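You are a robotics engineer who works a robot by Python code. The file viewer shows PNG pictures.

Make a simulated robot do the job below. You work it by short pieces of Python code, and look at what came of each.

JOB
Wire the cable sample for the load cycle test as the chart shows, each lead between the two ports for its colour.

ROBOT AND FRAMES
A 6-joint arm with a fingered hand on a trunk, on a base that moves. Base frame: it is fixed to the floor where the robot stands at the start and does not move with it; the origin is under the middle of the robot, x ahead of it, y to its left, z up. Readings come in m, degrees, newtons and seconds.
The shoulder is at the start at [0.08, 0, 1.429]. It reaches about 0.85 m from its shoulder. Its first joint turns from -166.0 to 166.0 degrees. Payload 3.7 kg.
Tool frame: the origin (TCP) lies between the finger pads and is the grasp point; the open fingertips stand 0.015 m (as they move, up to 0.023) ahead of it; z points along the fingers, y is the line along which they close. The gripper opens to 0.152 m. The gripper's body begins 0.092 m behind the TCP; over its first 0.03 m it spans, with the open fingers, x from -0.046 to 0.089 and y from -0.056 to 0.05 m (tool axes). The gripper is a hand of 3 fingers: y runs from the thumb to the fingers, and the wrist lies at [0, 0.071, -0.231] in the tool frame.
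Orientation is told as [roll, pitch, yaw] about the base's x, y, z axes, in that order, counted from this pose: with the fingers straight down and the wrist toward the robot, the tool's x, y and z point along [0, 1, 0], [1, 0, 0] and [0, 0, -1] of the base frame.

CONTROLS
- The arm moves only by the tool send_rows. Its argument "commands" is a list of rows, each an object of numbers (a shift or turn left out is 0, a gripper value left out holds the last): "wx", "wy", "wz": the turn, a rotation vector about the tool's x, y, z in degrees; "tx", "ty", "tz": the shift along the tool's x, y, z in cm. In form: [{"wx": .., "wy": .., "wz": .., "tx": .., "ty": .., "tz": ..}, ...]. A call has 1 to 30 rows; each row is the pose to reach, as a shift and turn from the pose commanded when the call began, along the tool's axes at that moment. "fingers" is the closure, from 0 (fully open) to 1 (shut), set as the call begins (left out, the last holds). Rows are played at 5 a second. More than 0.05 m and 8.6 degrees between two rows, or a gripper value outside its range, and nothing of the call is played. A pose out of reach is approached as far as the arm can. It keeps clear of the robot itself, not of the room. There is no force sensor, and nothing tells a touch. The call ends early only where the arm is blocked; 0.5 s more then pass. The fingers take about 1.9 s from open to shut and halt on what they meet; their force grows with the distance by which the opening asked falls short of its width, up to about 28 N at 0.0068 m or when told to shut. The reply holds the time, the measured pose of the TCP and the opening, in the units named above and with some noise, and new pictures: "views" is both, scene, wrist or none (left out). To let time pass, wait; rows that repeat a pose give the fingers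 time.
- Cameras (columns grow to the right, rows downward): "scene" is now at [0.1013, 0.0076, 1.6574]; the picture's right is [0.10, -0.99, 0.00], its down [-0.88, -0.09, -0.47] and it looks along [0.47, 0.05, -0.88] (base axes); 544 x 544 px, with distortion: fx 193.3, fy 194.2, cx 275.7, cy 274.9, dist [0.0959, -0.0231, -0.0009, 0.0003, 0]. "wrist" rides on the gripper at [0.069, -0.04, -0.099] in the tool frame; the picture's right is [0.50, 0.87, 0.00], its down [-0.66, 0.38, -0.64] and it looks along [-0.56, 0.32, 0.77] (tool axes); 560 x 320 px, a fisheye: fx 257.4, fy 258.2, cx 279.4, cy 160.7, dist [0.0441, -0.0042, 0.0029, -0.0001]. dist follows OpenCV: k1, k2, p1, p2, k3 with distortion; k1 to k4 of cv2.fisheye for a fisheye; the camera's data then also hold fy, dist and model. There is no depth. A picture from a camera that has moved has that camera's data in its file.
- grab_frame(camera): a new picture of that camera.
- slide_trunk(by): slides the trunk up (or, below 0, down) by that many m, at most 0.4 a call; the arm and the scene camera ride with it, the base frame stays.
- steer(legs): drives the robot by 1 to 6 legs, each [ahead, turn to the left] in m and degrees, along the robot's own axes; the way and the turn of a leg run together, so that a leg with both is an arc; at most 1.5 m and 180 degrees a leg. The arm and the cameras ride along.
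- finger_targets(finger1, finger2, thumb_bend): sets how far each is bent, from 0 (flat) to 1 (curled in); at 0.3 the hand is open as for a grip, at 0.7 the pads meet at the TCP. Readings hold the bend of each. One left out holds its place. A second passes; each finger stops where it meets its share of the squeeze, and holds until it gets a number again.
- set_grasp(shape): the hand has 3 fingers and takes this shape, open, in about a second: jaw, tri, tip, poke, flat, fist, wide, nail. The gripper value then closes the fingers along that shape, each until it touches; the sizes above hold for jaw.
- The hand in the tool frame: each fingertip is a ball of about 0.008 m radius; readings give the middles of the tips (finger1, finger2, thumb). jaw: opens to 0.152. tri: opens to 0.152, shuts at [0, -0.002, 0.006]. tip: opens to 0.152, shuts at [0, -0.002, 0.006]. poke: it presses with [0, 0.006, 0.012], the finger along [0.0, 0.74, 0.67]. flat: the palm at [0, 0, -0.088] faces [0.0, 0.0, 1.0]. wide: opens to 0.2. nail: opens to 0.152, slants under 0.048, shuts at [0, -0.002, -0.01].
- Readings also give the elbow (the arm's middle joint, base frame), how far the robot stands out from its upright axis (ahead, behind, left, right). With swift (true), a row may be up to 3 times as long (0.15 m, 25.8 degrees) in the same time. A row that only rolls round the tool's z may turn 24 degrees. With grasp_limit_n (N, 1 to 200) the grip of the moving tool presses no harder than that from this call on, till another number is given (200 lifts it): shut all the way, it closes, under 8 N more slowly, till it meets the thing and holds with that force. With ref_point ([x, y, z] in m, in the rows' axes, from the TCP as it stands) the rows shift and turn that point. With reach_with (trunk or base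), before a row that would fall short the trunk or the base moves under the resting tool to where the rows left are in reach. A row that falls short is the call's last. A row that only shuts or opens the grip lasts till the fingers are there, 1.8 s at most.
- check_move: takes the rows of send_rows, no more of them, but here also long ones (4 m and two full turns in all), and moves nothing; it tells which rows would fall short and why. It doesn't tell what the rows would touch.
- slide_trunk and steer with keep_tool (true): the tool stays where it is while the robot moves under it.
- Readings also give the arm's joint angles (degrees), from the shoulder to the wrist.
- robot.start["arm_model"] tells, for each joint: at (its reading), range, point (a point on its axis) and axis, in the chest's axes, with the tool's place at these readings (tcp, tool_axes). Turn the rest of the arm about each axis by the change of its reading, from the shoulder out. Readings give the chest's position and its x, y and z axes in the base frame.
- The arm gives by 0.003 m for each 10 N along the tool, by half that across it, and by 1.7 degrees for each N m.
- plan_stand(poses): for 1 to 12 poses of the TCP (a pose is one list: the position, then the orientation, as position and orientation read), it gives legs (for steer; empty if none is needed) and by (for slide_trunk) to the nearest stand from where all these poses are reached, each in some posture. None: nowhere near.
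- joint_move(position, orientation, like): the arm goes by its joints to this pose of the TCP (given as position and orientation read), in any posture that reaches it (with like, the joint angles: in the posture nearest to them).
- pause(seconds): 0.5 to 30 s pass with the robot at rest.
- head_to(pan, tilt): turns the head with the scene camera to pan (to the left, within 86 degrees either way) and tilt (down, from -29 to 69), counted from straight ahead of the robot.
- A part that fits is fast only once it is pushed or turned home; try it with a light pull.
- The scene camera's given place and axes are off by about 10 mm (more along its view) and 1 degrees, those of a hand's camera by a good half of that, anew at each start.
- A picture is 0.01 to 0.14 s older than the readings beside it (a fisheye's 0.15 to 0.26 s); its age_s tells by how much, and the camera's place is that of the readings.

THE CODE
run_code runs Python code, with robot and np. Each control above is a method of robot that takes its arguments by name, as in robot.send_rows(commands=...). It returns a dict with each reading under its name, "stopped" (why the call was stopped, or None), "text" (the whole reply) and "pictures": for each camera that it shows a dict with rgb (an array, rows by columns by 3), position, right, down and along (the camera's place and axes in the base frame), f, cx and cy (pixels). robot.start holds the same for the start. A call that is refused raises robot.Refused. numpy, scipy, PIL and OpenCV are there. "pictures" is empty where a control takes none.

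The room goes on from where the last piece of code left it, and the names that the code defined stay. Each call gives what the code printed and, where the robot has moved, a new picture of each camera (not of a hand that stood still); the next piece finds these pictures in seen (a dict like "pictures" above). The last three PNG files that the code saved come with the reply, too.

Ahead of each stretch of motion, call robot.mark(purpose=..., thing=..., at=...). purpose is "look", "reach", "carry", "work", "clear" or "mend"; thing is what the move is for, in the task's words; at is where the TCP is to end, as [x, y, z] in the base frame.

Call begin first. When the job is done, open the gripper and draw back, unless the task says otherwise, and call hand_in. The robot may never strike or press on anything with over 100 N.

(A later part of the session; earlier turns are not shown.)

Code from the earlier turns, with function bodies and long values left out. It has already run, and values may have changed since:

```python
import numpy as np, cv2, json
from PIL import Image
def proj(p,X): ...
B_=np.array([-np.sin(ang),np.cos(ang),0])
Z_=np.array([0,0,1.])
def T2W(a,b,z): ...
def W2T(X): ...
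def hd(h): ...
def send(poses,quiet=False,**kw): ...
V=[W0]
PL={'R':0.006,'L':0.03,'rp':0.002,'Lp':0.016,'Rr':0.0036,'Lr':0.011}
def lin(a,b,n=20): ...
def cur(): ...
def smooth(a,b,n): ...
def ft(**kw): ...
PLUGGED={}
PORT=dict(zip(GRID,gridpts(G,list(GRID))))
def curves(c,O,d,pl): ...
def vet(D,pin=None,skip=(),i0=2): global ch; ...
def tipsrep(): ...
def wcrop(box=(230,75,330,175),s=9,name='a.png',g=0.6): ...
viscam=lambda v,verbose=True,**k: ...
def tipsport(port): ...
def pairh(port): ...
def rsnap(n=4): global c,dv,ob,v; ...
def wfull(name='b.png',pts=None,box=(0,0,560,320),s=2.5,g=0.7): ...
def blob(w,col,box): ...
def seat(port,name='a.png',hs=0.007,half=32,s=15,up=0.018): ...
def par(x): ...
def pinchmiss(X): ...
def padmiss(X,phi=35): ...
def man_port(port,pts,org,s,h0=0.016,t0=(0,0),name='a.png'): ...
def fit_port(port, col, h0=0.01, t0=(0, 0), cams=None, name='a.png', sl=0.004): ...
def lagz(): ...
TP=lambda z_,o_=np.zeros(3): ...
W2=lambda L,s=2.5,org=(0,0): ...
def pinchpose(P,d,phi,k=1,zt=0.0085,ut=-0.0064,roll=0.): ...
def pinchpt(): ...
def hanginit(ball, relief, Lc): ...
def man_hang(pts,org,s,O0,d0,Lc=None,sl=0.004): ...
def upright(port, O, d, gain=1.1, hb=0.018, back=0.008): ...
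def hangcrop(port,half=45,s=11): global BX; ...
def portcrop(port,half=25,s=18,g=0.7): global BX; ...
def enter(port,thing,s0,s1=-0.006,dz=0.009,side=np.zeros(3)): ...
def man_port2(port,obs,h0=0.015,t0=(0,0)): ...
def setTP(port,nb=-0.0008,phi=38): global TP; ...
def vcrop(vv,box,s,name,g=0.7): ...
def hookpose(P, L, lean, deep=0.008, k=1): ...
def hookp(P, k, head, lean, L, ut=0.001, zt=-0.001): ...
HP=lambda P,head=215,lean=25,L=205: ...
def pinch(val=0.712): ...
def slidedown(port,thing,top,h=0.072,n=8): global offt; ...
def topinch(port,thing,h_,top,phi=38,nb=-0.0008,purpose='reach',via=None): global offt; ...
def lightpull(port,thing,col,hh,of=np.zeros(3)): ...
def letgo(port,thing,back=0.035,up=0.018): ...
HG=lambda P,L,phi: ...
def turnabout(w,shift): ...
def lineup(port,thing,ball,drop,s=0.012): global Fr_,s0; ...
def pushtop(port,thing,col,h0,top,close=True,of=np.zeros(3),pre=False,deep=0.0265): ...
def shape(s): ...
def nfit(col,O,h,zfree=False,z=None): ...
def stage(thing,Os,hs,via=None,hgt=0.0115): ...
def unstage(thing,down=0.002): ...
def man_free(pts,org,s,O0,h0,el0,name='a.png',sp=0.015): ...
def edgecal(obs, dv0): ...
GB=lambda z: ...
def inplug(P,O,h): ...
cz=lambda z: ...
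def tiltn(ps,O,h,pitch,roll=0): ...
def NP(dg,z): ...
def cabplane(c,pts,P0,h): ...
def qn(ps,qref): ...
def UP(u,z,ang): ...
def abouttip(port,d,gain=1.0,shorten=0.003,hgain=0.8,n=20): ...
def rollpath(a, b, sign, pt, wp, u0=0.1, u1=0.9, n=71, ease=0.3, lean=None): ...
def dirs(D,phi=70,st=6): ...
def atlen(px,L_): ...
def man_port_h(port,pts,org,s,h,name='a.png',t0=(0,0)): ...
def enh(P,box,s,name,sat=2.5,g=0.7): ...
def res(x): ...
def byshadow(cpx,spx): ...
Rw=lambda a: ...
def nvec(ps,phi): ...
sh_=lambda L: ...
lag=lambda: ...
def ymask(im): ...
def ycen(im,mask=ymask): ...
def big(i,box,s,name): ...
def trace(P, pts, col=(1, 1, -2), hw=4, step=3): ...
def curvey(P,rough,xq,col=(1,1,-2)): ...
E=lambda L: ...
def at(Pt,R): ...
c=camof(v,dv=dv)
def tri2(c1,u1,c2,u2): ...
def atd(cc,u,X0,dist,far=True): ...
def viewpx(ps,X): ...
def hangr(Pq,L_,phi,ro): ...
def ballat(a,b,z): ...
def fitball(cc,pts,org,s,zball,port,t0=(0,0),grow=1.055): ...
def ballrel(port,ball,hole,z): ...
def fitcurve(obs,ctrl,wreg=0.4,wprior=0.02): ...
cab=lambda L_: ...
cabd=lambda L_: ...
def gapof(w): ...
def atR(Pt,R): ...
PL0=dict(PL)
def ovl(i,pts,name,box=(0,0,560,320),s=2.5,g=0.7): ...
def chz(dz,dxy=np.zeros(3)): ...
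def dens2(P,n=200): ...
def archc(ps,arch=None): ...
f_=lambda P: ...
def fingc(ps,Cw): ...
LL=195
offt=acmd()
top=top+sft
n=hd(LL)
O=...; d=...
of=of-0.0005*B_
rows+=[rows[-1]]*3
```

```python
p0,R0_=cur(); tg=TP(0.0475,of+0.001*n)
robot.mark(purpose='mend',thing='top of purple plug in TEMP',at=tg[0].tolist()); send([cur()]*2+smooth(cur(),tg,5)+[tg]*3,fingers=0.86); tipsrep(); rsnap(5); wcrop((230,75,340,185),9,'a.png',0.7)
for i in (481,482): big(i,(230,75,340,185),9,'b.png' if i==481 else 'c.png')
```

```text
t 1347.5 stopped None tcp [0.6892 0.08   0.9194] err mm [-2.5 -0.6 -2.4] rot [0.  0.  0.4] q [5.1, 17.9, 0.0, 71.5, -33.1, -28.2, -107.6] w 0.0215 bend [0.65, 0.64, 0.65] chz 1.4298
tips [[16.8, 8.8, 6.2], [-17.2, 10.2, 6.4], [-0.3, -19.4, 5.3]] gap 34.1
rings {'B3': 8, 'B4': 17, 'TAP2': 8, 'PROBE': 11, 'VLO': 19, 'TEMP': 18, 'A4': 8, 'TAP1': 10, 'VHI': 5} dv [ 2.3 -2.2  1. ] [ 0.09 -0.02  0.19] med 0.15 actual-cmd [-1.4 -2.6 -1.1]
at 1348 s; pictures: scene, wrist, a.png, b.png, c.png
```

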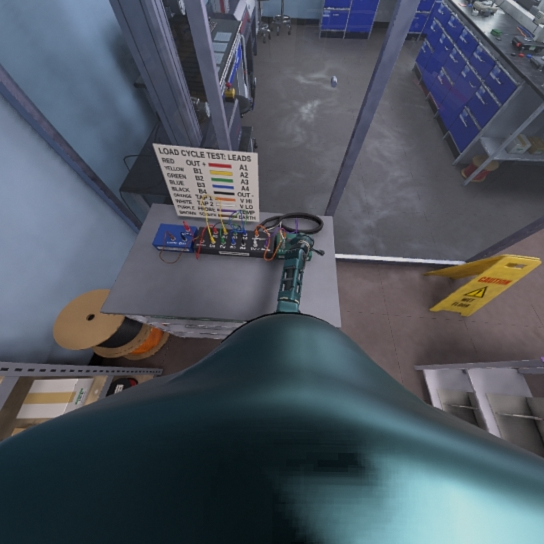

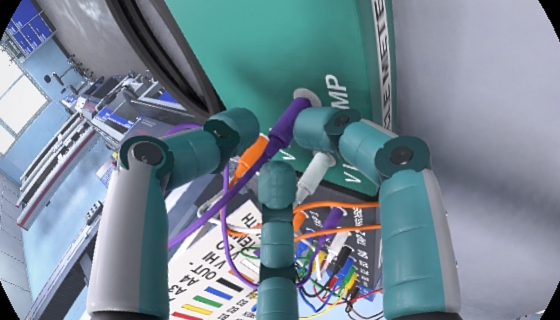

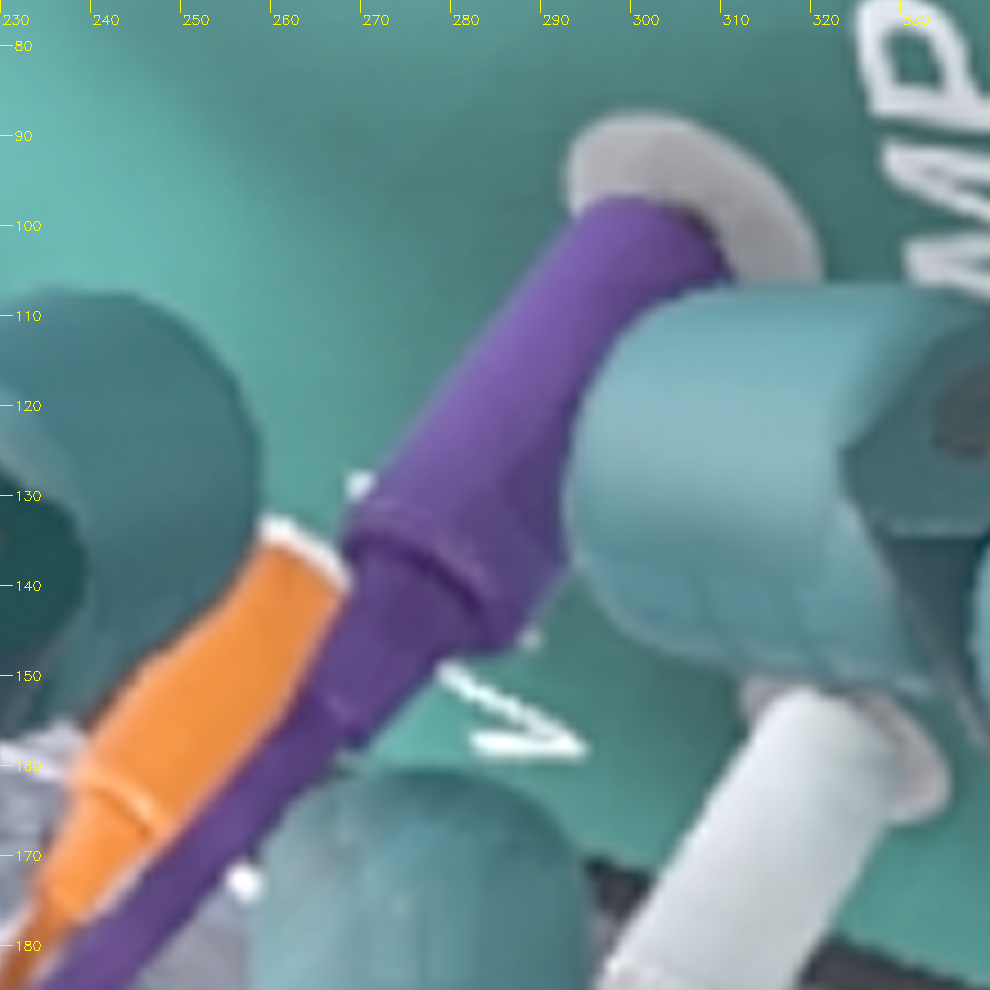

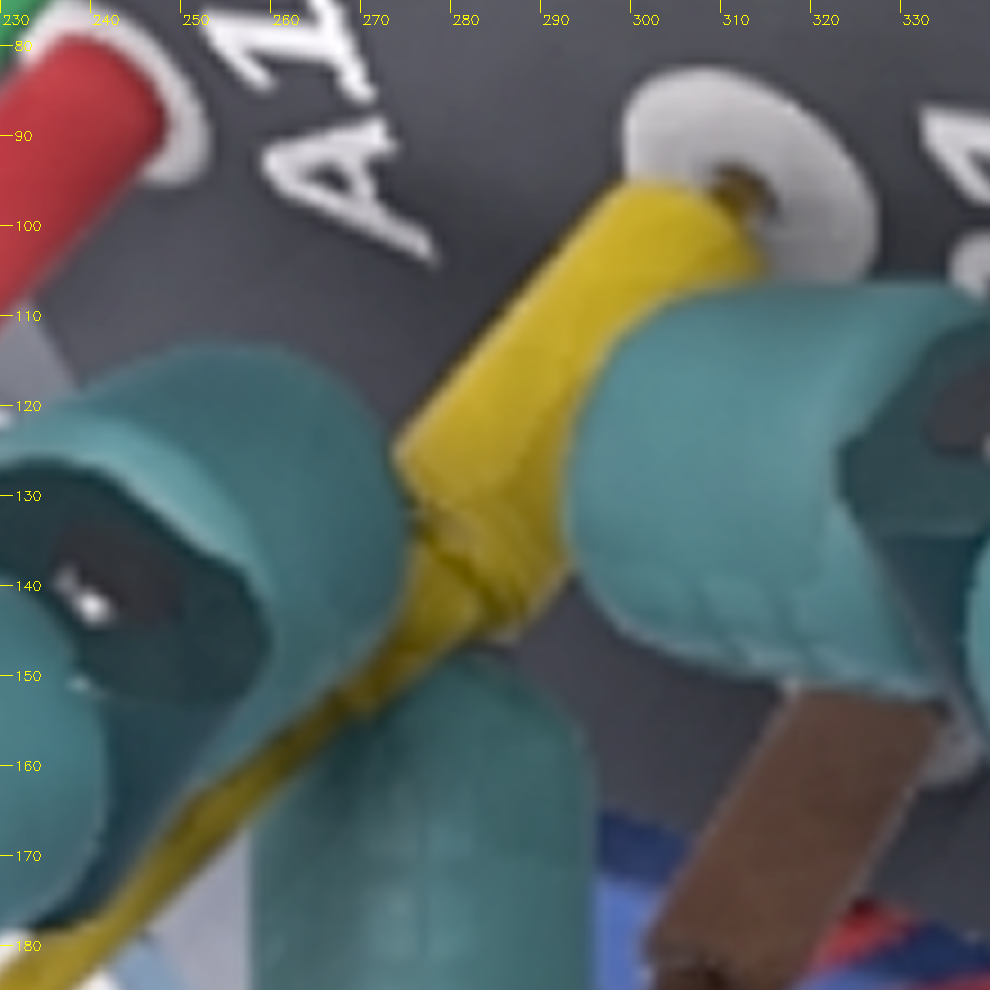

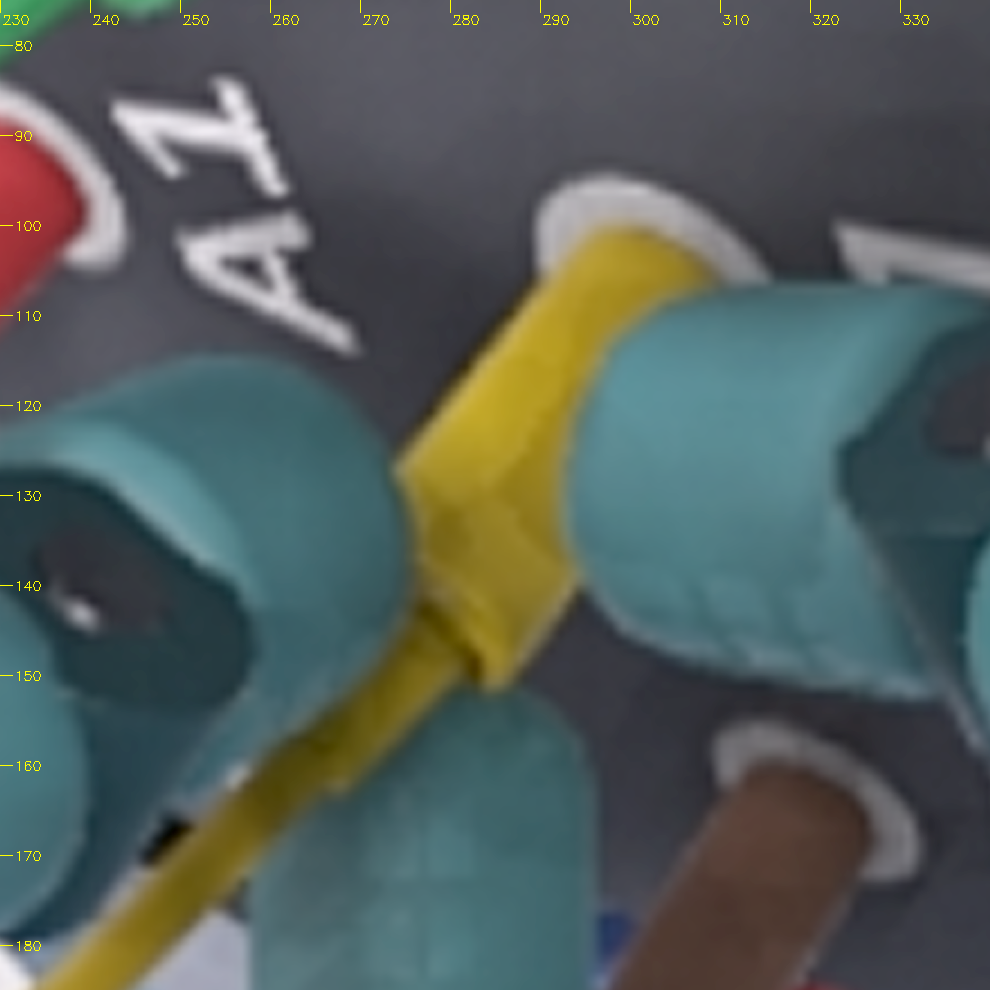

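```python
PL['R']=PL0['R']*1.055
O,d=man_port('TEMP',{'side':[(400,455),(480,345),(560,235),(535,620),(562,575)],'front':[(630,193),(680,203),(720,250)],'back':[(343,535),(380,505),(440,520),(495,655)]},(230,75),9,0.004,(0,0),name='b.png')
PL.update(PL0); X=O-0.0383*d
print((W2T(O-PORT['TEMP'])*1000).round(1),np.degrees(W2T(d)[:2]).round(1),'relief top',(W2T(X-PORT['TEMP'])*1000).round(1)); pinchmiss(X); tipsport('TEMP')
of2=of+0.001*n; tg=TP(0.0455,of2)
robot.mark(purpose='work',thing='pinch top of purple plug in TEMP',at=tg[0].tolist()); send([tg]*2,quiet=True)
ft(finger2=0.705,thumb_bend=0.705); tipsrep(); rsnap(4); tipsport('TEMP'); wcrop((230,75,340,185),9,'a.png',0.6)
```

```text
manfit [ 4.   0.4  1.9  0.  -0.3] sd [0.4 0.9 0.8 0.4 0.2] rms 0.42
[ 0.2 -0.1  4. ] [-0.4 -1.9] relief top [ 0.5  1.1 42.3]
point from the pads (side,n,down) mm [-2.3 -1.8  1.4] px of pads [266.9 152.1] px of point [268.4 153. ]
tip centres rel port [[-22.0, -8.4, 31.2], [-4.9, 15.2, 48.7], [3.6, -17.8, 49.7]] pair mid [-0.7 -1.3 49.2]
t 1349.2 stopped None tcp [0.6898 0.0817 0.9185] err mm [-1.9  1.1 -1.3] rot [ 0.1 -0.1  0.4] q [5.1, 18.0, 0.0, 71.2, -33.3, -28.0, -107.2] w 0.0098 bend [0.65, 0.68, 0.7] chz 1.4298
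tips r,z [(0.019, 0.0062), (0.0103, 0.0076), (0.0091, 0.0053)]
tips [[16.8, 8.8, 6.2], [-8.6, 5.7, 7.6], [0.0, -9.1, 5.3]] gap 17.3
rings {'B3': 9, 'B4': 19, 'TAP2': 8, 'PROBE': 10, 'VLO': 20, 'TEMP': 19, 'A4': 6, 'TAP1': 10} dv [ 1.1 -2.4  0.5] [0.1  0.   0.23] med 0.21 actual-cmd [-0.6 -2.  -0.1]
tip centres rel port [[-21.1, -7.8, 30.1], [-5.1, 7.0, 43.6], [-2.0, -9.9, 45.3]] pair mid [-3.5 -1.4 44.4]
at 1349 s; pictures: scene, wrist, b.png, a.png
```

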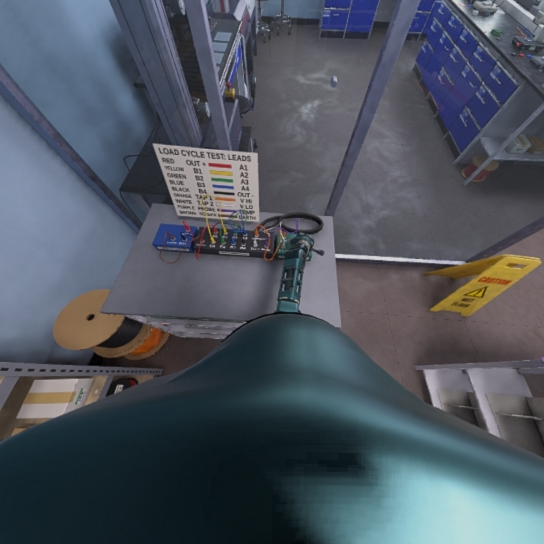

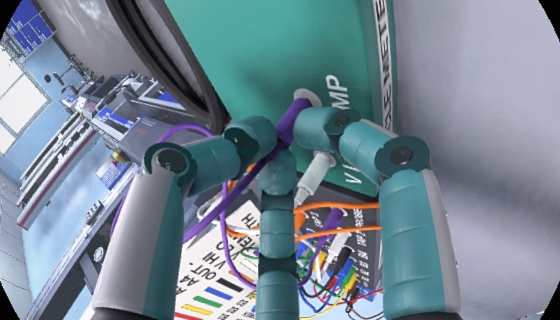

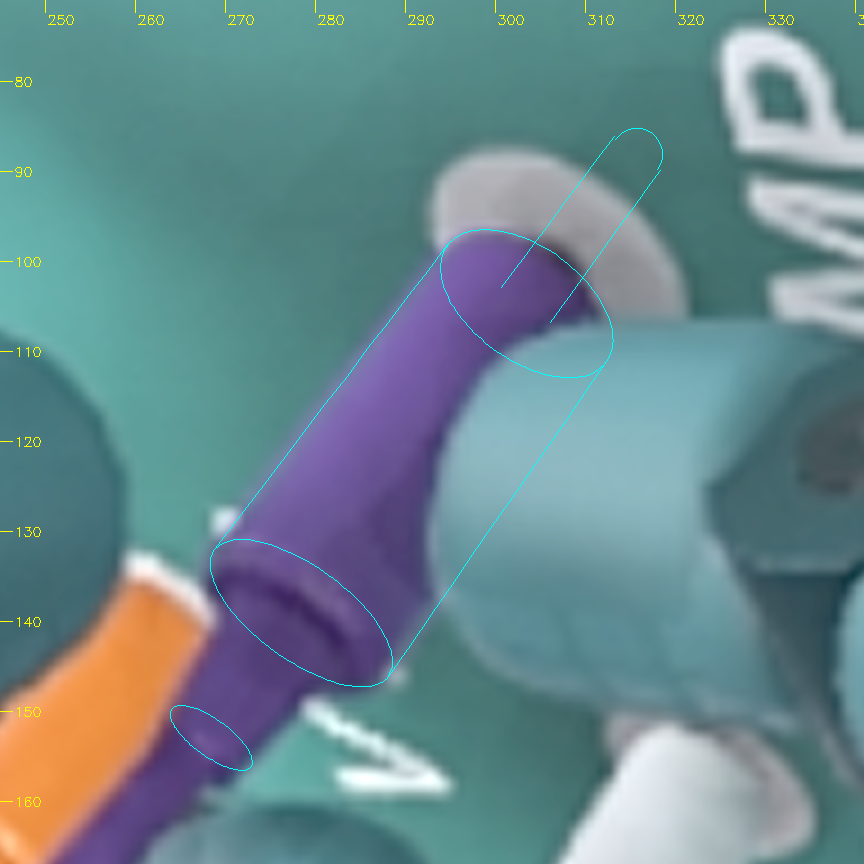

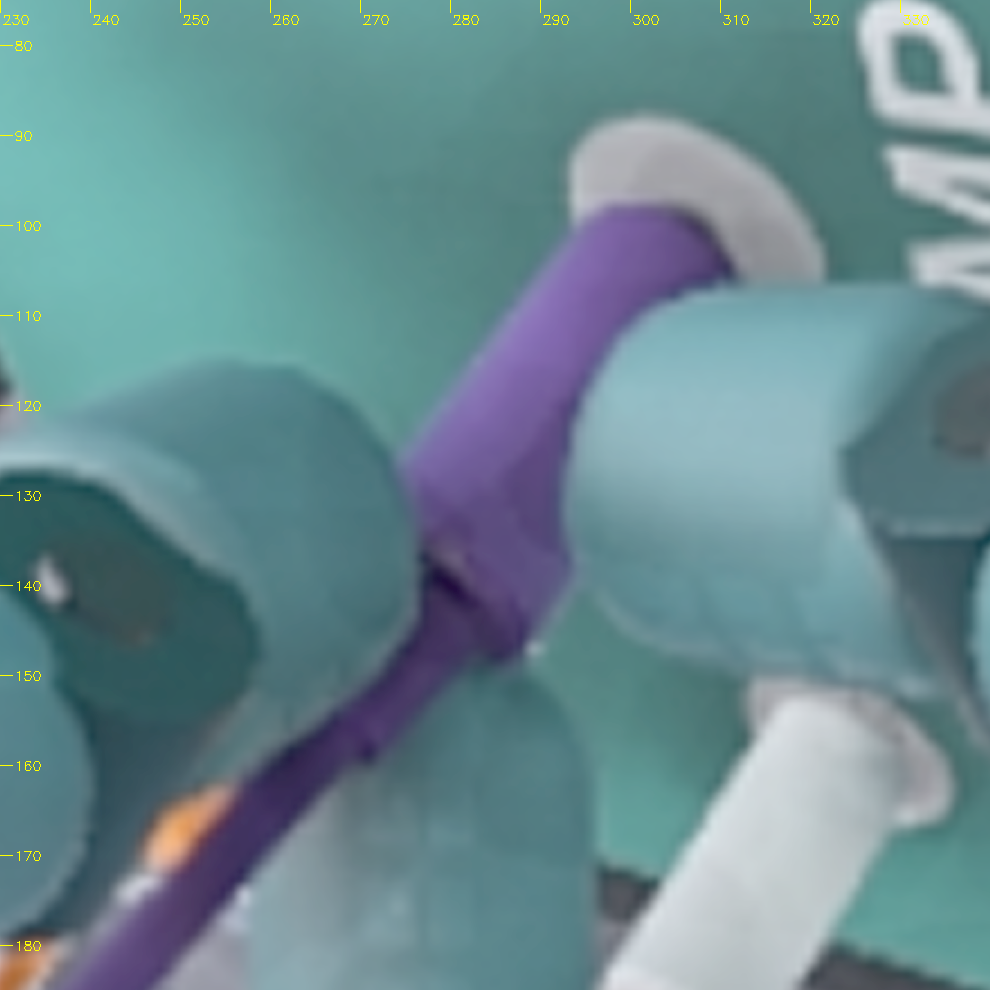

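```python
of2=of2+0.0007*B_
rows=[TP(z,of2+k*n) for z,k in ((0.044,0.0001),(0.042,0.0003),(0.040,0.0005),(0.038,0.0006))]; rows+=[rows[-1]]*3
robot.mark(purpose='work',thing='press purple plug into TEMP',at=rows[-1][0].tolist()); send(rows); tipsrep(); rsnap(4); tipsport('TEMP'); print(pairh('TEMP')); wcrop((230,75,340,185),9,'a.png',0.6)
```

```text
t 1350.7 stopped None tcp [0.6906 0.0826 0.915 ] err mm [-0.5  1.4  2.7] rot [ 0.  -0.6  0.4] q [5.0, 18.2, 0.0, 69.9, -35.2, -26.7, -105.1] w 0.0103 bend [0.65, 0.69, 0.69] chz 1.4298
tips [[16.8, 8.8, 6.2], [-9.0, 5.1, 5.7], [-0.8, -10.0, 5.9]] gap 17.2
rings {'B3': 9, 'B4': 17, 'TAP2': 8, 'PROBE': 9, 'VLO': 27, 'TEMP': 18, 'A4': 5, 'TAP1': 10} dv [ 0.7 -2.3 -0.2] [ 0.05 -0.01  0.15] med 0.14 actual-cmd [ 0.9 -2.   5.4]
tip centres rel port [[-20.2, -7.2, 28.0], [-4.8, 7.1, 43.5], [0.2, -9.4, 43.7]] pair mid [-2.3 -1.2 43.6]
0.04360966370066477
at 1351 s; pictures: scene, wrist, a.png
```

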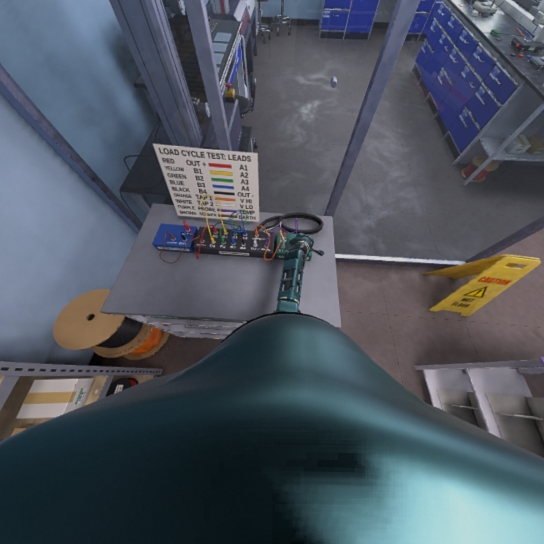

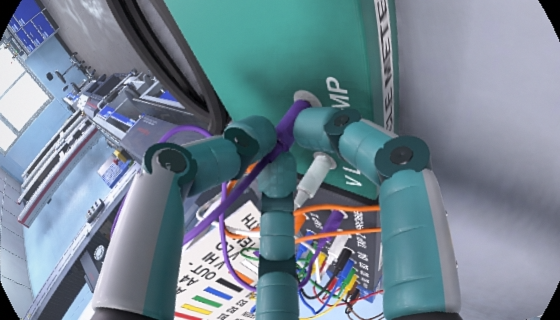

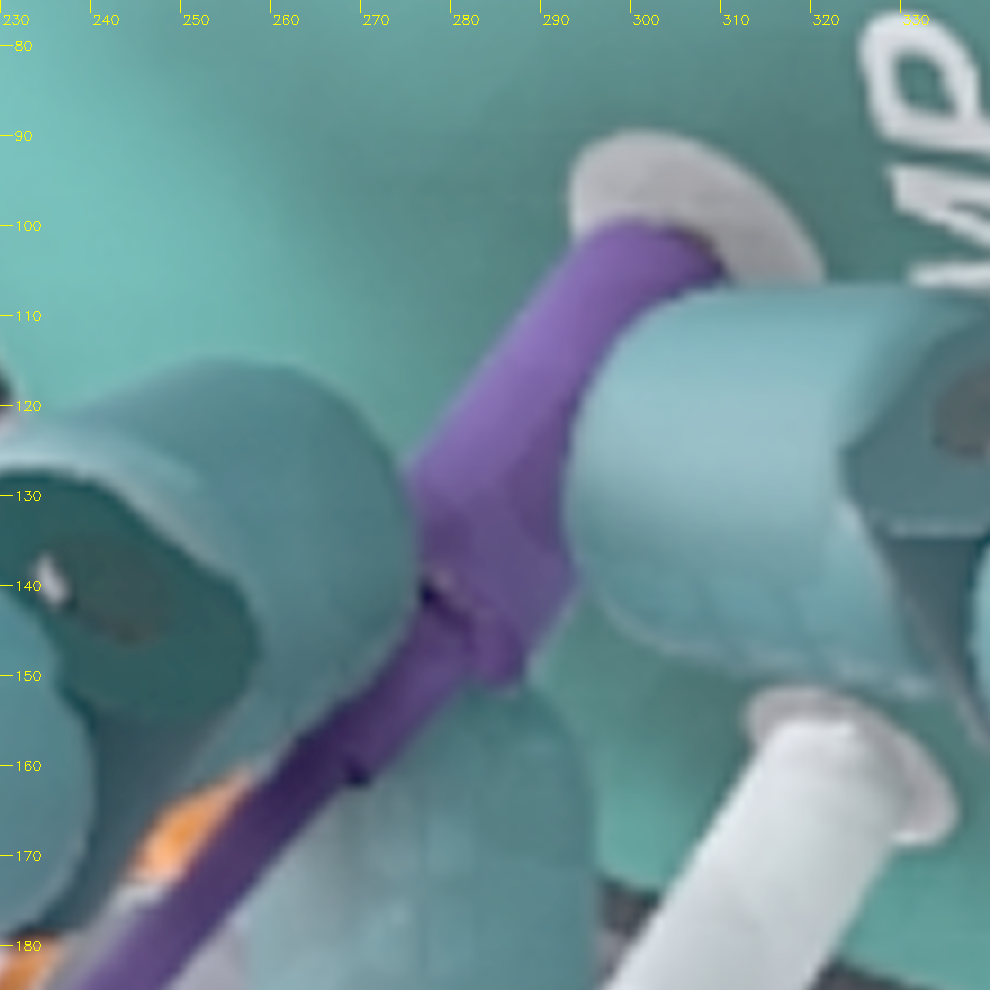

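```python
rows=[TP(z,of2+k*n-0.0004*B_) for z,k in ((0.0378,0.0001),(0.0372,-0.0004),(0.0365,-0.0007),(0.036,-0.0008))]; rows+=[rows[-1]]*3
robot.mark(purpose='work',thing='press purple plug into TEMP',at=rows[-1][0].tolist()); send(rows); tipsrep(); rsnap(4); tipsport('TEMP'); print(pairh('TEMP'),proj(c,np.array([PORT['TEMP']+z*Z_ for z in (0,0.04)])).round(1)); wcrop((230,75,340,185),9,'a.png',0.6)
```

```text
t 1352.2 stopped None tcp [0.6907 0.0808 0.91  ] err mm [-1.8 -0.3 -0.3] rot [ 0.1 -0.6  0.4] q [5.0, 18.5, 0.0, 68.7, -36.1, -26.0, -104.0] w 0.0102 bend [0.65, 0.68, 0.7] chz 1.4298
tips [[16.8, 8.8, 6.2], [-8.8, 4.8, 9.0], [0.6, -10.0, 7.0]] gap 17.6
rings {'B3': 7, 'B4': 18, 'TAP2': 8, 'PROBE': 8, 'VLO': 26, 'TEMP': 16, 'A4': 10, 'TAP1': 9} dv [ 0.2 -3.4  2.2] [ 0.13 -0.04  0.15] med 0.16 actual-cmd [-0.5 -2.3  4.5]
tip centres rel port [[-20.1, -7.5, 25.1], [-2.8, 6.9, 38.1], [0.1, -10.4, 39.2]] pair mid [-1.3 -1.7 38.6]
0.0386198858481146 [[305.1 106.5]
 [266.7 156.7]]
at 1352 s; pictures: scene, wrist, a.png
```

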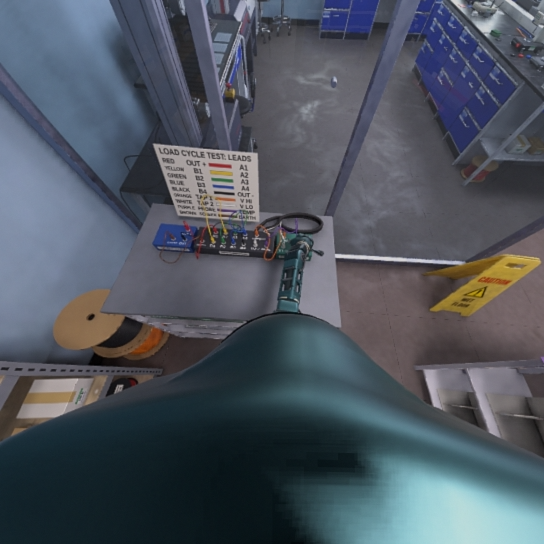

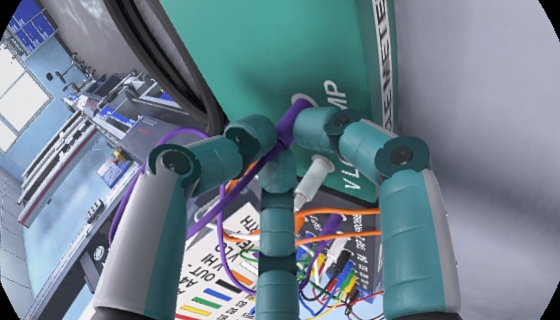

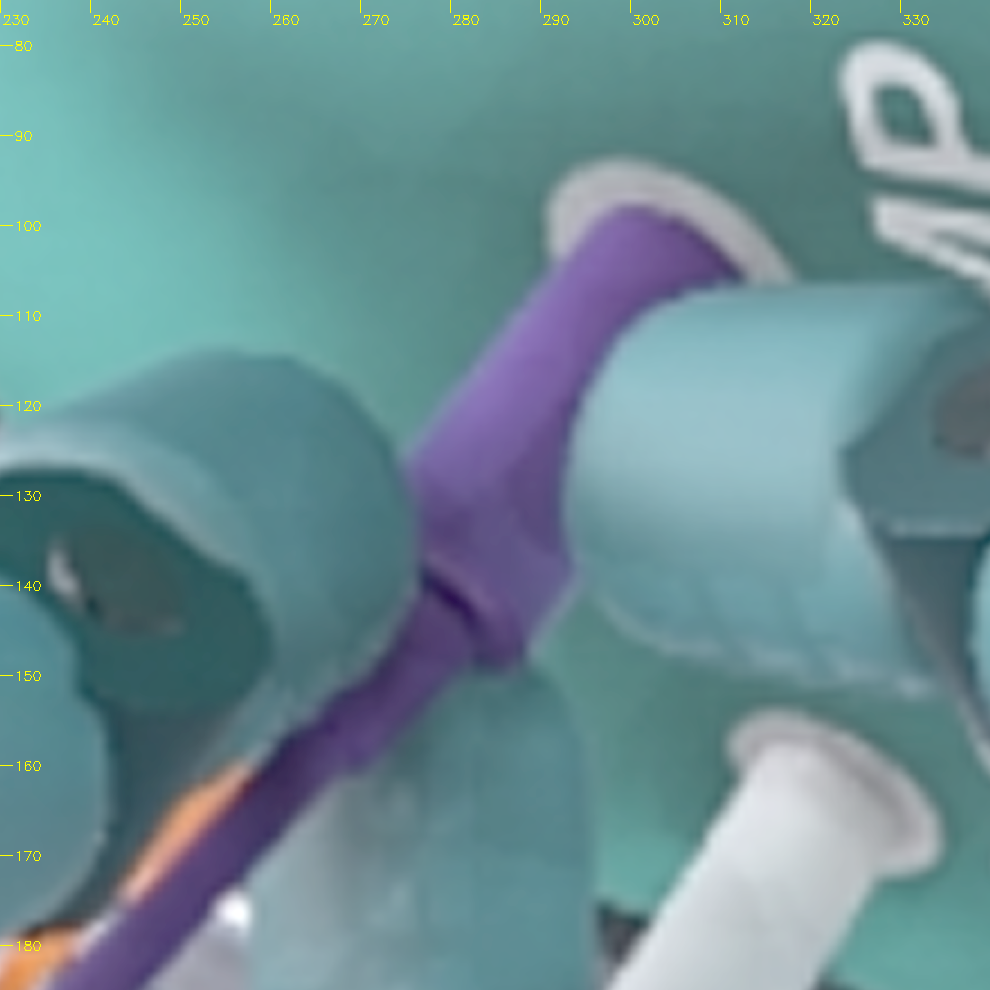

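```python
of3=of2-0.0008*n-0.0004*B_
rows=[TP(0.034,of3+0.0002*n),TP(0.032,of3+0.0005*n),TP(0.0305,of3+0.0007*n)]; rows+=[rows[-1]]*3
robot.mark(purpose='work',thing='press purple plug home in TEMP',at=rows[-1][0].tolist()); send(rows); tipsrep(); rsnap(4); tipsport('TEMP'); hh=pairh('TEMP'); print(hh); seat('TEMP',hs=0.0,half=45,s=10)
```

```text
t 1353.6 stopped None tcp [0.6926 0.0815 0.9107] err mm [0.8 0.6 5.9] rot [ 0.1 -1.   0.2] q [5.0, 18.6, 0.0, 68.0, -37.4, -25.3, -102.7] w 0.0102 bend [0.65, 0.68, 0.7] chz 1.4292
tips [[16.8, 8.8, 6.2], [-8.9, 4.7, 7.1], [-0.9, -9.1, 7.2]] gap 16.0
rings {'B3': 7, 'B4': 19, 'TAP2': 9, 'PROBE': 7, 'VLO': 28, 'TEMP': 14, 'A4': 10, 'TAP1': 11} dv [ 0.9 -3.3  0.4] [ 0.12 -0.02  0.16] med 0.18 actual-cmd [ 1.1 -2.6  8. ]
tip centres rel port [[-19.1, -8.1, 23.1], [-2.8, 6.1, 37.6], [1.4, -9.3, 37.6]] pair mid [-0.7 -1.6 37.6]
0.03759859765265183
at 1354 s; pictures: scene, wrist, a.png
```

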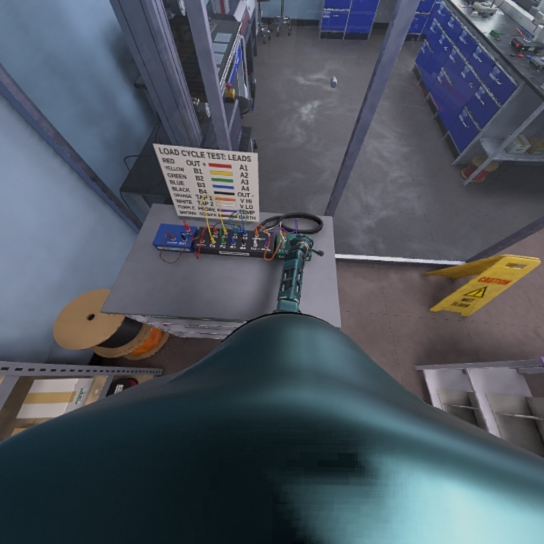

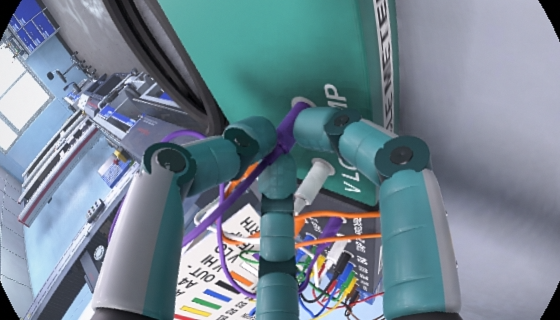

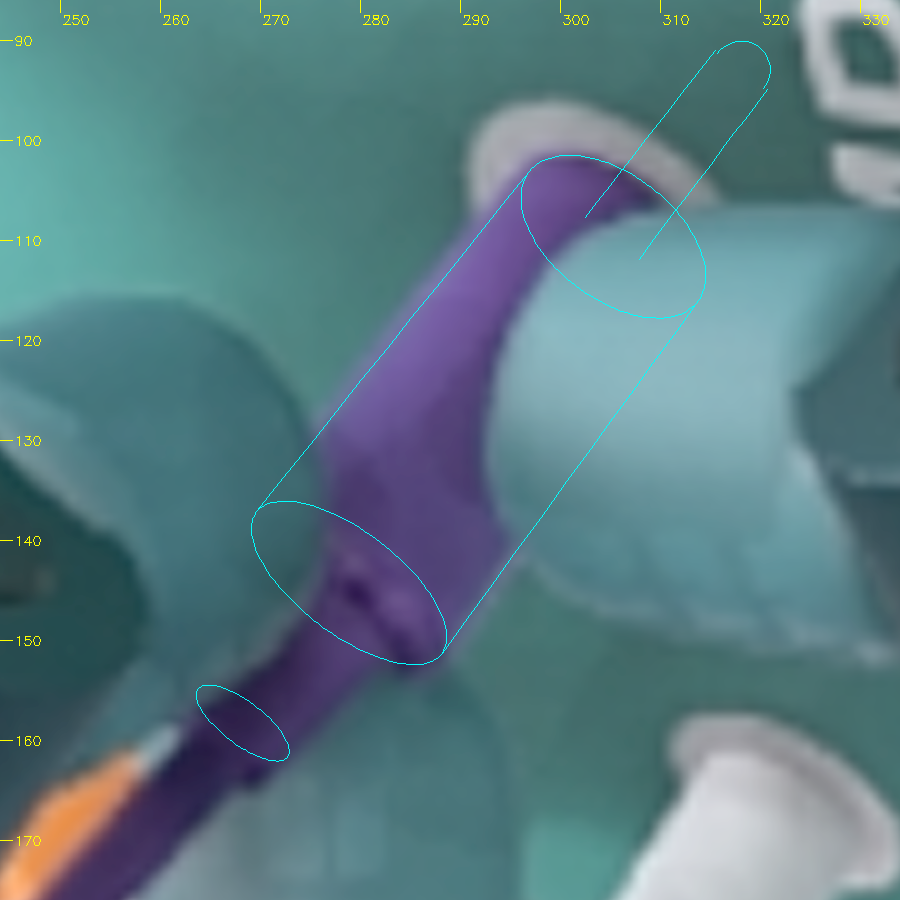

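```python
lightpull('TEMP','purple plug in TEMP','purple',hh+0.003,of3+0.0003*n); print(len(PLUGGED),PLUGGED)
```

```text
t 1354.6 stopped None tcp [0.6888 0.0815 0.9127] err mm [-3.4  0.4 -4.2] rot [0.1 0.1 0.2] q [5.0, 18.2, 0.0, 70.1, -34.5, -27.5, -105.9] w 0.0104 bend [0.65, 0.68, 0.7] chz 1.4287
tips [[16.8, 8.8, 6.2], [-8.7, 5.7, 7.9], [0.3, -10.4, 6.6]] gap 18.5
rings {'B3': 8, 'B4': 18, 'TAP2': 8, 'PROBE': 8, 'VLO': 27, 'TEMP': 17, 'A4': 11, 'TAP1': 10} dv [ 1.5 -3.5  0.8] [ 0.09 -0.12  0.15] med 0.18 actual-cmd [-0.8 -2.1 -1.5]
tip centres rel port [[-21.0, -7.5, 25.8], [-4.7, 7.4, 39.0], [-0.4, -10.5, 40.2]] pair mid [-2.5 -1.6 39.6]
rose by -1.0
18 {'OUT+': 'red', 'A1': 'red', 'SCREEN': 'brown', 'OUT-': 'black', 'EARTH': 'brown', 'A3': 'green', 'B2': 'green', 'B4': 'black', 'VLO': 'white', 'TAP1': 'orange', 'VHI': 'orange', 'TAP2': 'white', 'PROBE': 'purple', 'A4': 'blue', 'B3': 'blue', 'A2': 'yellow', 'B1': 'yellow', 'TEMP': 'purple'}
at 1355 s; pictures: scene, wrist, a.png
```

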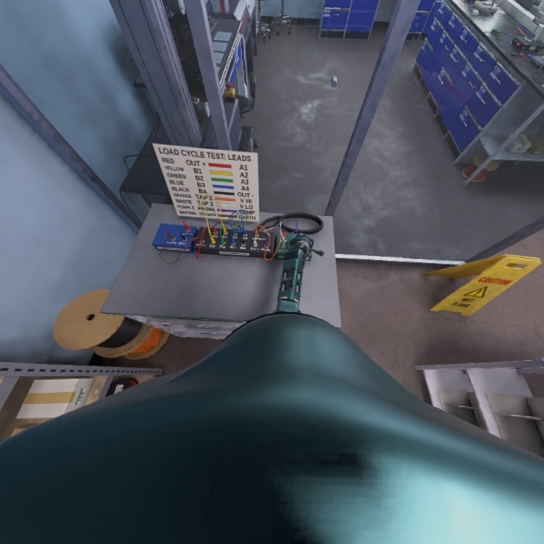

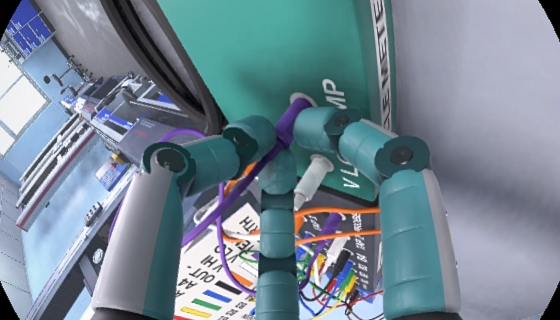

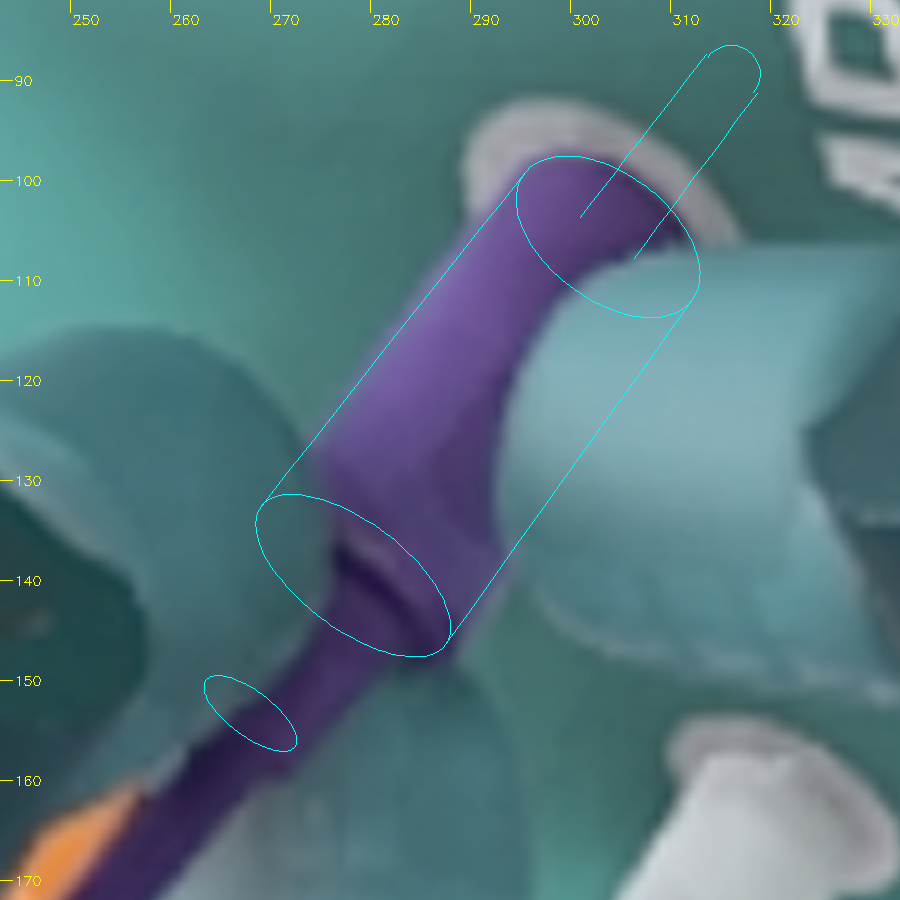

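```python
p0,R0_=cur(); a0=(p0-0.0025*Z_,R0_); a1=(p0+0.06*hd(LL-6)+0.04*Z_,R0_); vet(lin(a0,a1,8))
robot.mark(purpose='clear',thing='purple plug seated in TEMP',at=a1[0].tolist()); send([a0],quiet=True); send([a0,a0]+smooth(a0,a1,5)+[a1]*2,fingers=0.865)
rsnap(6); iT=len(V)-1; seat('TEMP',hs=0.0,half=32,s=14); wfull('b.png')
```

```text
q end [   7.    8.    0.   94.  -22.  -39. -121.] margin 50.8 min|q6| 28.0 {'table': (78, 0, 2), 'box': (25, 0, 2), 'chart': (206, 8, 2), 'plugs': (11, 12, 2)}
t 1357.2 stopped None tcp [0.6292 0.0712 0.9545] err mm [-3.7 -0.4 -2.4] rot [0.  0.  0.3] q [7.6, 7.5, 0.0, 94.2, -21.0, -38.1, -121.7] w 0.0205 bend [0.65, 0.64, 0.65] chz 1.4288
rings {'B4': 27, 'TAP2': 28, 'PROBE': 27, 'VLO': 19, 'TEMP': 26, 'VHI': 6} dv [-0.3 -2.6  2.7] [ 0.04 -0.01 -0.03] med 0.16 actual-cmd [-1.5 -1.9  1.1]
at 1357 s; pictures: scene, wrist, a.png, b.png
```

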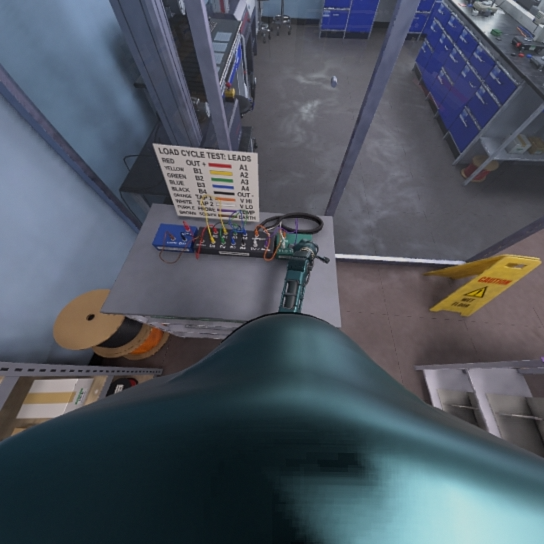

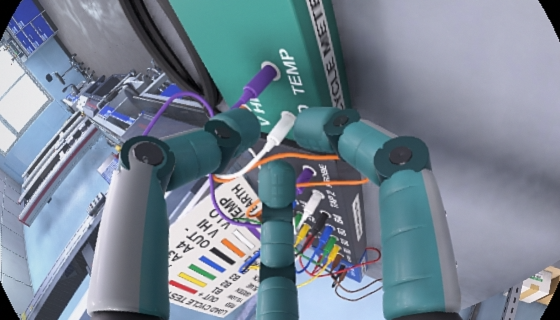

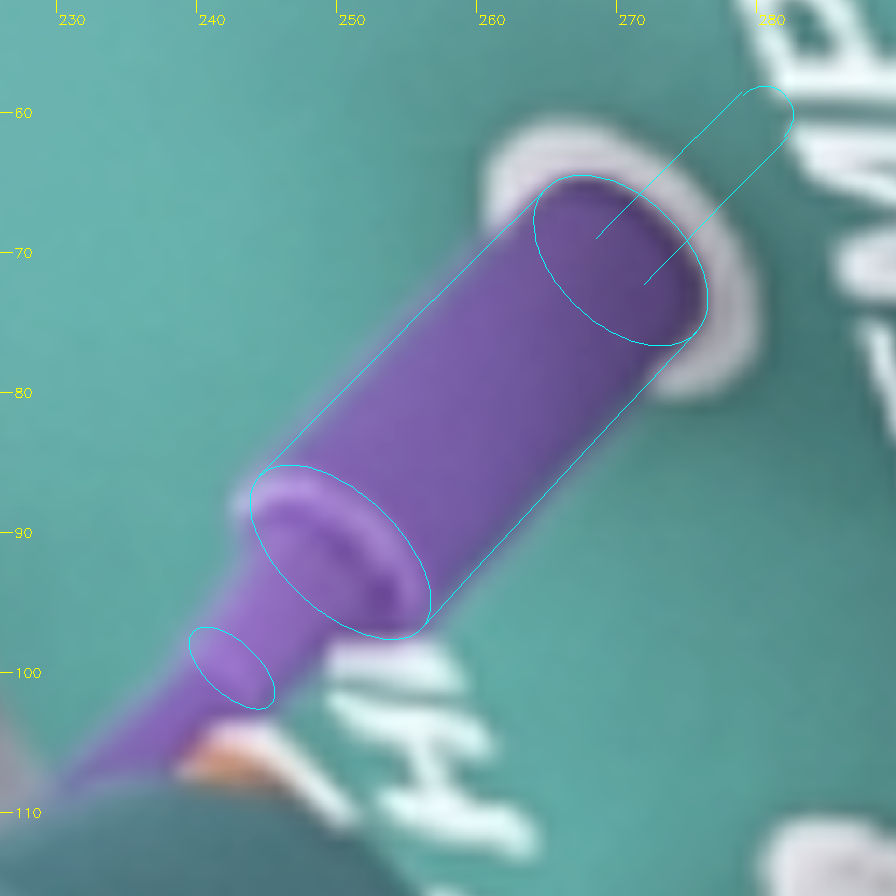

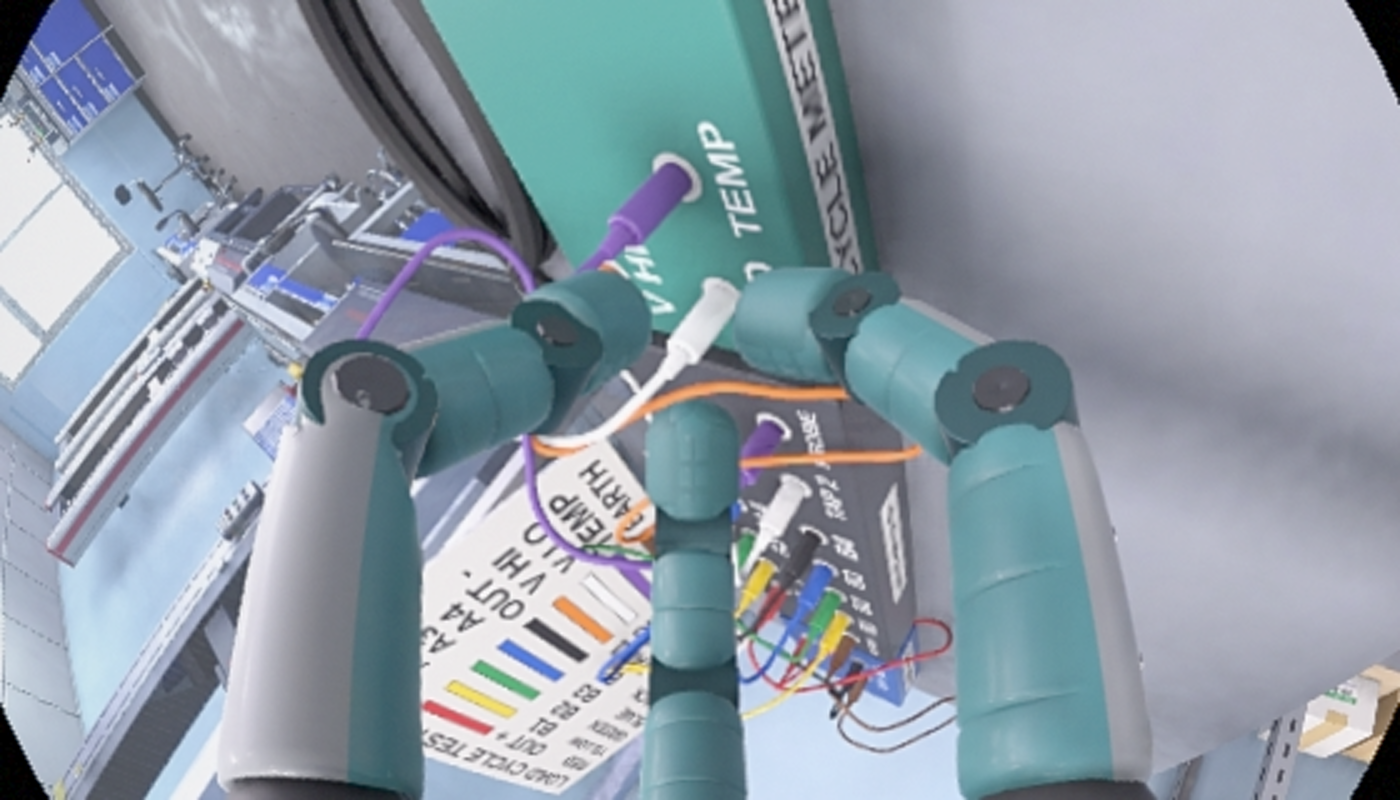

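```python
import io,contextlib
CC={}
for i in range(440,len(V)):
    with contextlib.redirect_stdout(io.StringIO()):
        try:
            cc,dd,oo=viscam(V[i]); CC[i]=(cc,oo)
        except Exception as ex: pass
def teal(im,U):
    U=np.round(U).astype(int); p=im[U[:,1],U[:,0]].astype(float); return ((p[:,1]>p[:,0]+14)&(p[:,2]>p[:,0]+14)&(np.abs(p[:,1]-p[:,2])<22)).mean()
best={}
for k in PLUGGED:
    cand=[]
    for i,(cc,oo) in CC.items():
        P=np.array([PORT[k]+z*Z_ for z in np.linspace(0.001,0.034,10)]); dist=np.linalg.norm(P[0]-cc['position'])
        if (P[0]-cc['position'])@cc['along']<0.03: continue
        U=proj(cc,P)
        if U[:,0].min()<30 or U[:,0].max()>530 or U[:,1].min()<8 or U[:,1].max()>312: continue
        if teal(V[i]['rgb'],U)>0.05: continue
        t=V[i]['r']['time']
        if (k=='B1' and t<1276) or (k=='TEMP' and t<1356) or (k=='A2' and t<1250): continue
        cand.append((dist+(1357-t)*0.0006+(0 if oo.get(k,0)>8 else 0.05),i,round(dist,3),round(t),oo.get(k,0)))
    cand.sort(); best[k]=cand; print(k,[x[1:] for x in cand[:4]])
```

```text
OUT+ [(457, np.float64(0.313), 1229, 24), (456, np.float64(0.312), 1228, 16), (454, np.float64(0.322), 1223, 10), (453, np.float64(0.321), 1222, 9)]
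A1 [(483, np.float64(0.189), 1274, 18), (484, np.float64(0.19), 1275, 17), (482, np.float64(0.189), 1272, 18), (481, np.float64(0.194), 1270, 18)]
SCREEN [(483, np.float64(0.19), 1274, 27), (484, np.float64(0.192), 1275, 26), (482, np.float64(0.19), 1272, 27), (469, np.float64(0.219), 1247, 10)]
OUT- [(483, np.float64(0.263), 1274, 27), (484, np.float64(0.264), 1275, 27), (482, np.float64(0.263), 1272, 27), (481, np.float64(0.266), 1270, 27)]
EARTH [(483, np.float64(0.313), 1274, 23), (484, np.float64(0.314), 1275, 27), (482, np.float64(0.313), 1272, 25), (481, np.float64(0.316), 1270, 27)]
A3 [(456, np.float64(0.122), 1228, 23), (457, np.float64(0.124), 1229, 26), (455, np.float64(0.132), 1225, 19), (453, np.float64(0.141), 1222, 11)]
B2 [(483, np.float64(0.125), 1274, 27), (482, np.float64(0.125), 1272, 27), (484, np.float64(0.127), 1275, 27), (481, np.float64(0.133), 1270, 21)]
B4 [(489, np.float64(0.148), 1290, 26), (491, np.float64(0.149), 1292, 26), (490, np.float64(0.149), 1291, 26), (488, np.float64(0.16), 1289, 26)]
VLO [(514, np.float64(0.19), 1354, 28), (515, np.float64(0.192), 1355, 27), (509, np.float64(0.186), 1344, 27), (513, np.float64(0.191), 1352, 26)]
TAP1 [(488, np.float64(0.228), 1289, 18), (505, np.float64(0.347), 1337, 18), (492, np.float64(0.4), 1295, 18)]
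VHI [(506, np.float64(0.235), 1338, 12), (505, np.float64(0.243), 1337, 15), (510, np.float64(0.227), 1348, 5), (504, np.float64(0.302), 1334, 21)]
TAP2 [(489, np.float64(0.184), 1290, 20), (491, np.float64(0.186), 1292, 19), (490, np.float64(0.186), 1291, 20), (488, np.float64(0.194), 1289, 26)]
PROBE [(489, np.float64(0.227), 1290, 11), (512, np.float64(0.264), 1351, 9), (511, np.float64(0.265), 1349, 10), (510, np.float64(0.266), 1348, 11)]
A4 [(487, np.float64(0.265), 1287, 27), (486, np.float64(0.284), 1285, 19), (515, np.float64(0.387), 1355, 11), (514, np.float64(0.386), 1354, 10)]
B3 [(456, np.float64(0.101), 1228, 23), (457, np.float64(0.104), 1229, 25), (455, np.float64(0.113), 1225, 25), (452, np.float64(0.121), 1221, 25)]
A2 [(483, np.float64(0.17), 1274, 26), (482, np.float64(0.169), 1272, 26), (484, np.float64(0.171), 1275, 26), (481, np.float64(0.175), 1270, 26)]
B1 [(485, np.float64(0.204), 1277, 25), (515, np.float64(0.513), 1355, 0), (514, np.float64(0.513), 1354, 0), (513, np.float64(0.513), 1352, 0)]
TEMP [(516, np.float64(0.219), 1357, 26)]
at 1357 s; pictures: none, as the robot has not moved
```

```python
from PIL import ImageDraw
def tile(k,i,S_=400,hs=0.0,draw=True):
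    cc=CC[i][0]; u=proj(cc,PORT[k]+0.014*Z_)[0]; dist=np.linalg.norm(PORT[k]-cc['position']); half=int(max(14,257*0.025/dist)); x0,y0=int(u[0]-half),int(u[1]-half)
    im=np.pad(V[i]['rgb'],((80,80),(80,80),(0,0)))[y0+80:y0+80+2*half,x0+80:x0+80+2*half]; s=S_/(2*half)
    im=cv2.resize((255*(im/255.)**0.7).astype(np.uint8),(S_,S_),interpolation=cv2.INTER_CUBIC); im=np.ascontiguousarray(im)
    if draw:
        cv=curves(cc,PORT[k]+hs*Z_,-Z_,PL)
        for kk in ('front','back'):
            for L_ in cv[kk]: cv2.polylines(im,[np.round((np.array(L_)-(x0,y0)+0.5)*s).astype(np.int32)],False,(0,255,255),1,cv2.LINE_AA)
    cv2.putText(im,'%s #%d'%(k,i),(6,20),cv2.FONT_HERSHEY_SIMPLEX,0.65,(255,0,255),2); return im
def sheet(L,name,nc=3,**kw):
    T=[tile(k,i,**kw) for k,i in L]; T+=[T[0]*0]*(-len(T)%nc); Image.fromarray(np.vstack([np.hstack(T[j:j+nc]) for j in range(0,len(T),nc)])).save(name)
sheet([('OUT+',457),('A1',485),('SCREEN',483),('OUT-',483),('EARTH',483),('A3',487)],'a.png')
sheet([('B2',485),('B4',489),('VLO',504),('TAP1',488),('VHI',504),('TAP2',488)],'b.png')
sheet([('PROBE',486),('A4',487),('B3',487),('A2',485),('B1',485),('TEMP',516)],'c.png')
```

```text
at 1357 s; pictures: a.png, b.png, c.png
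```

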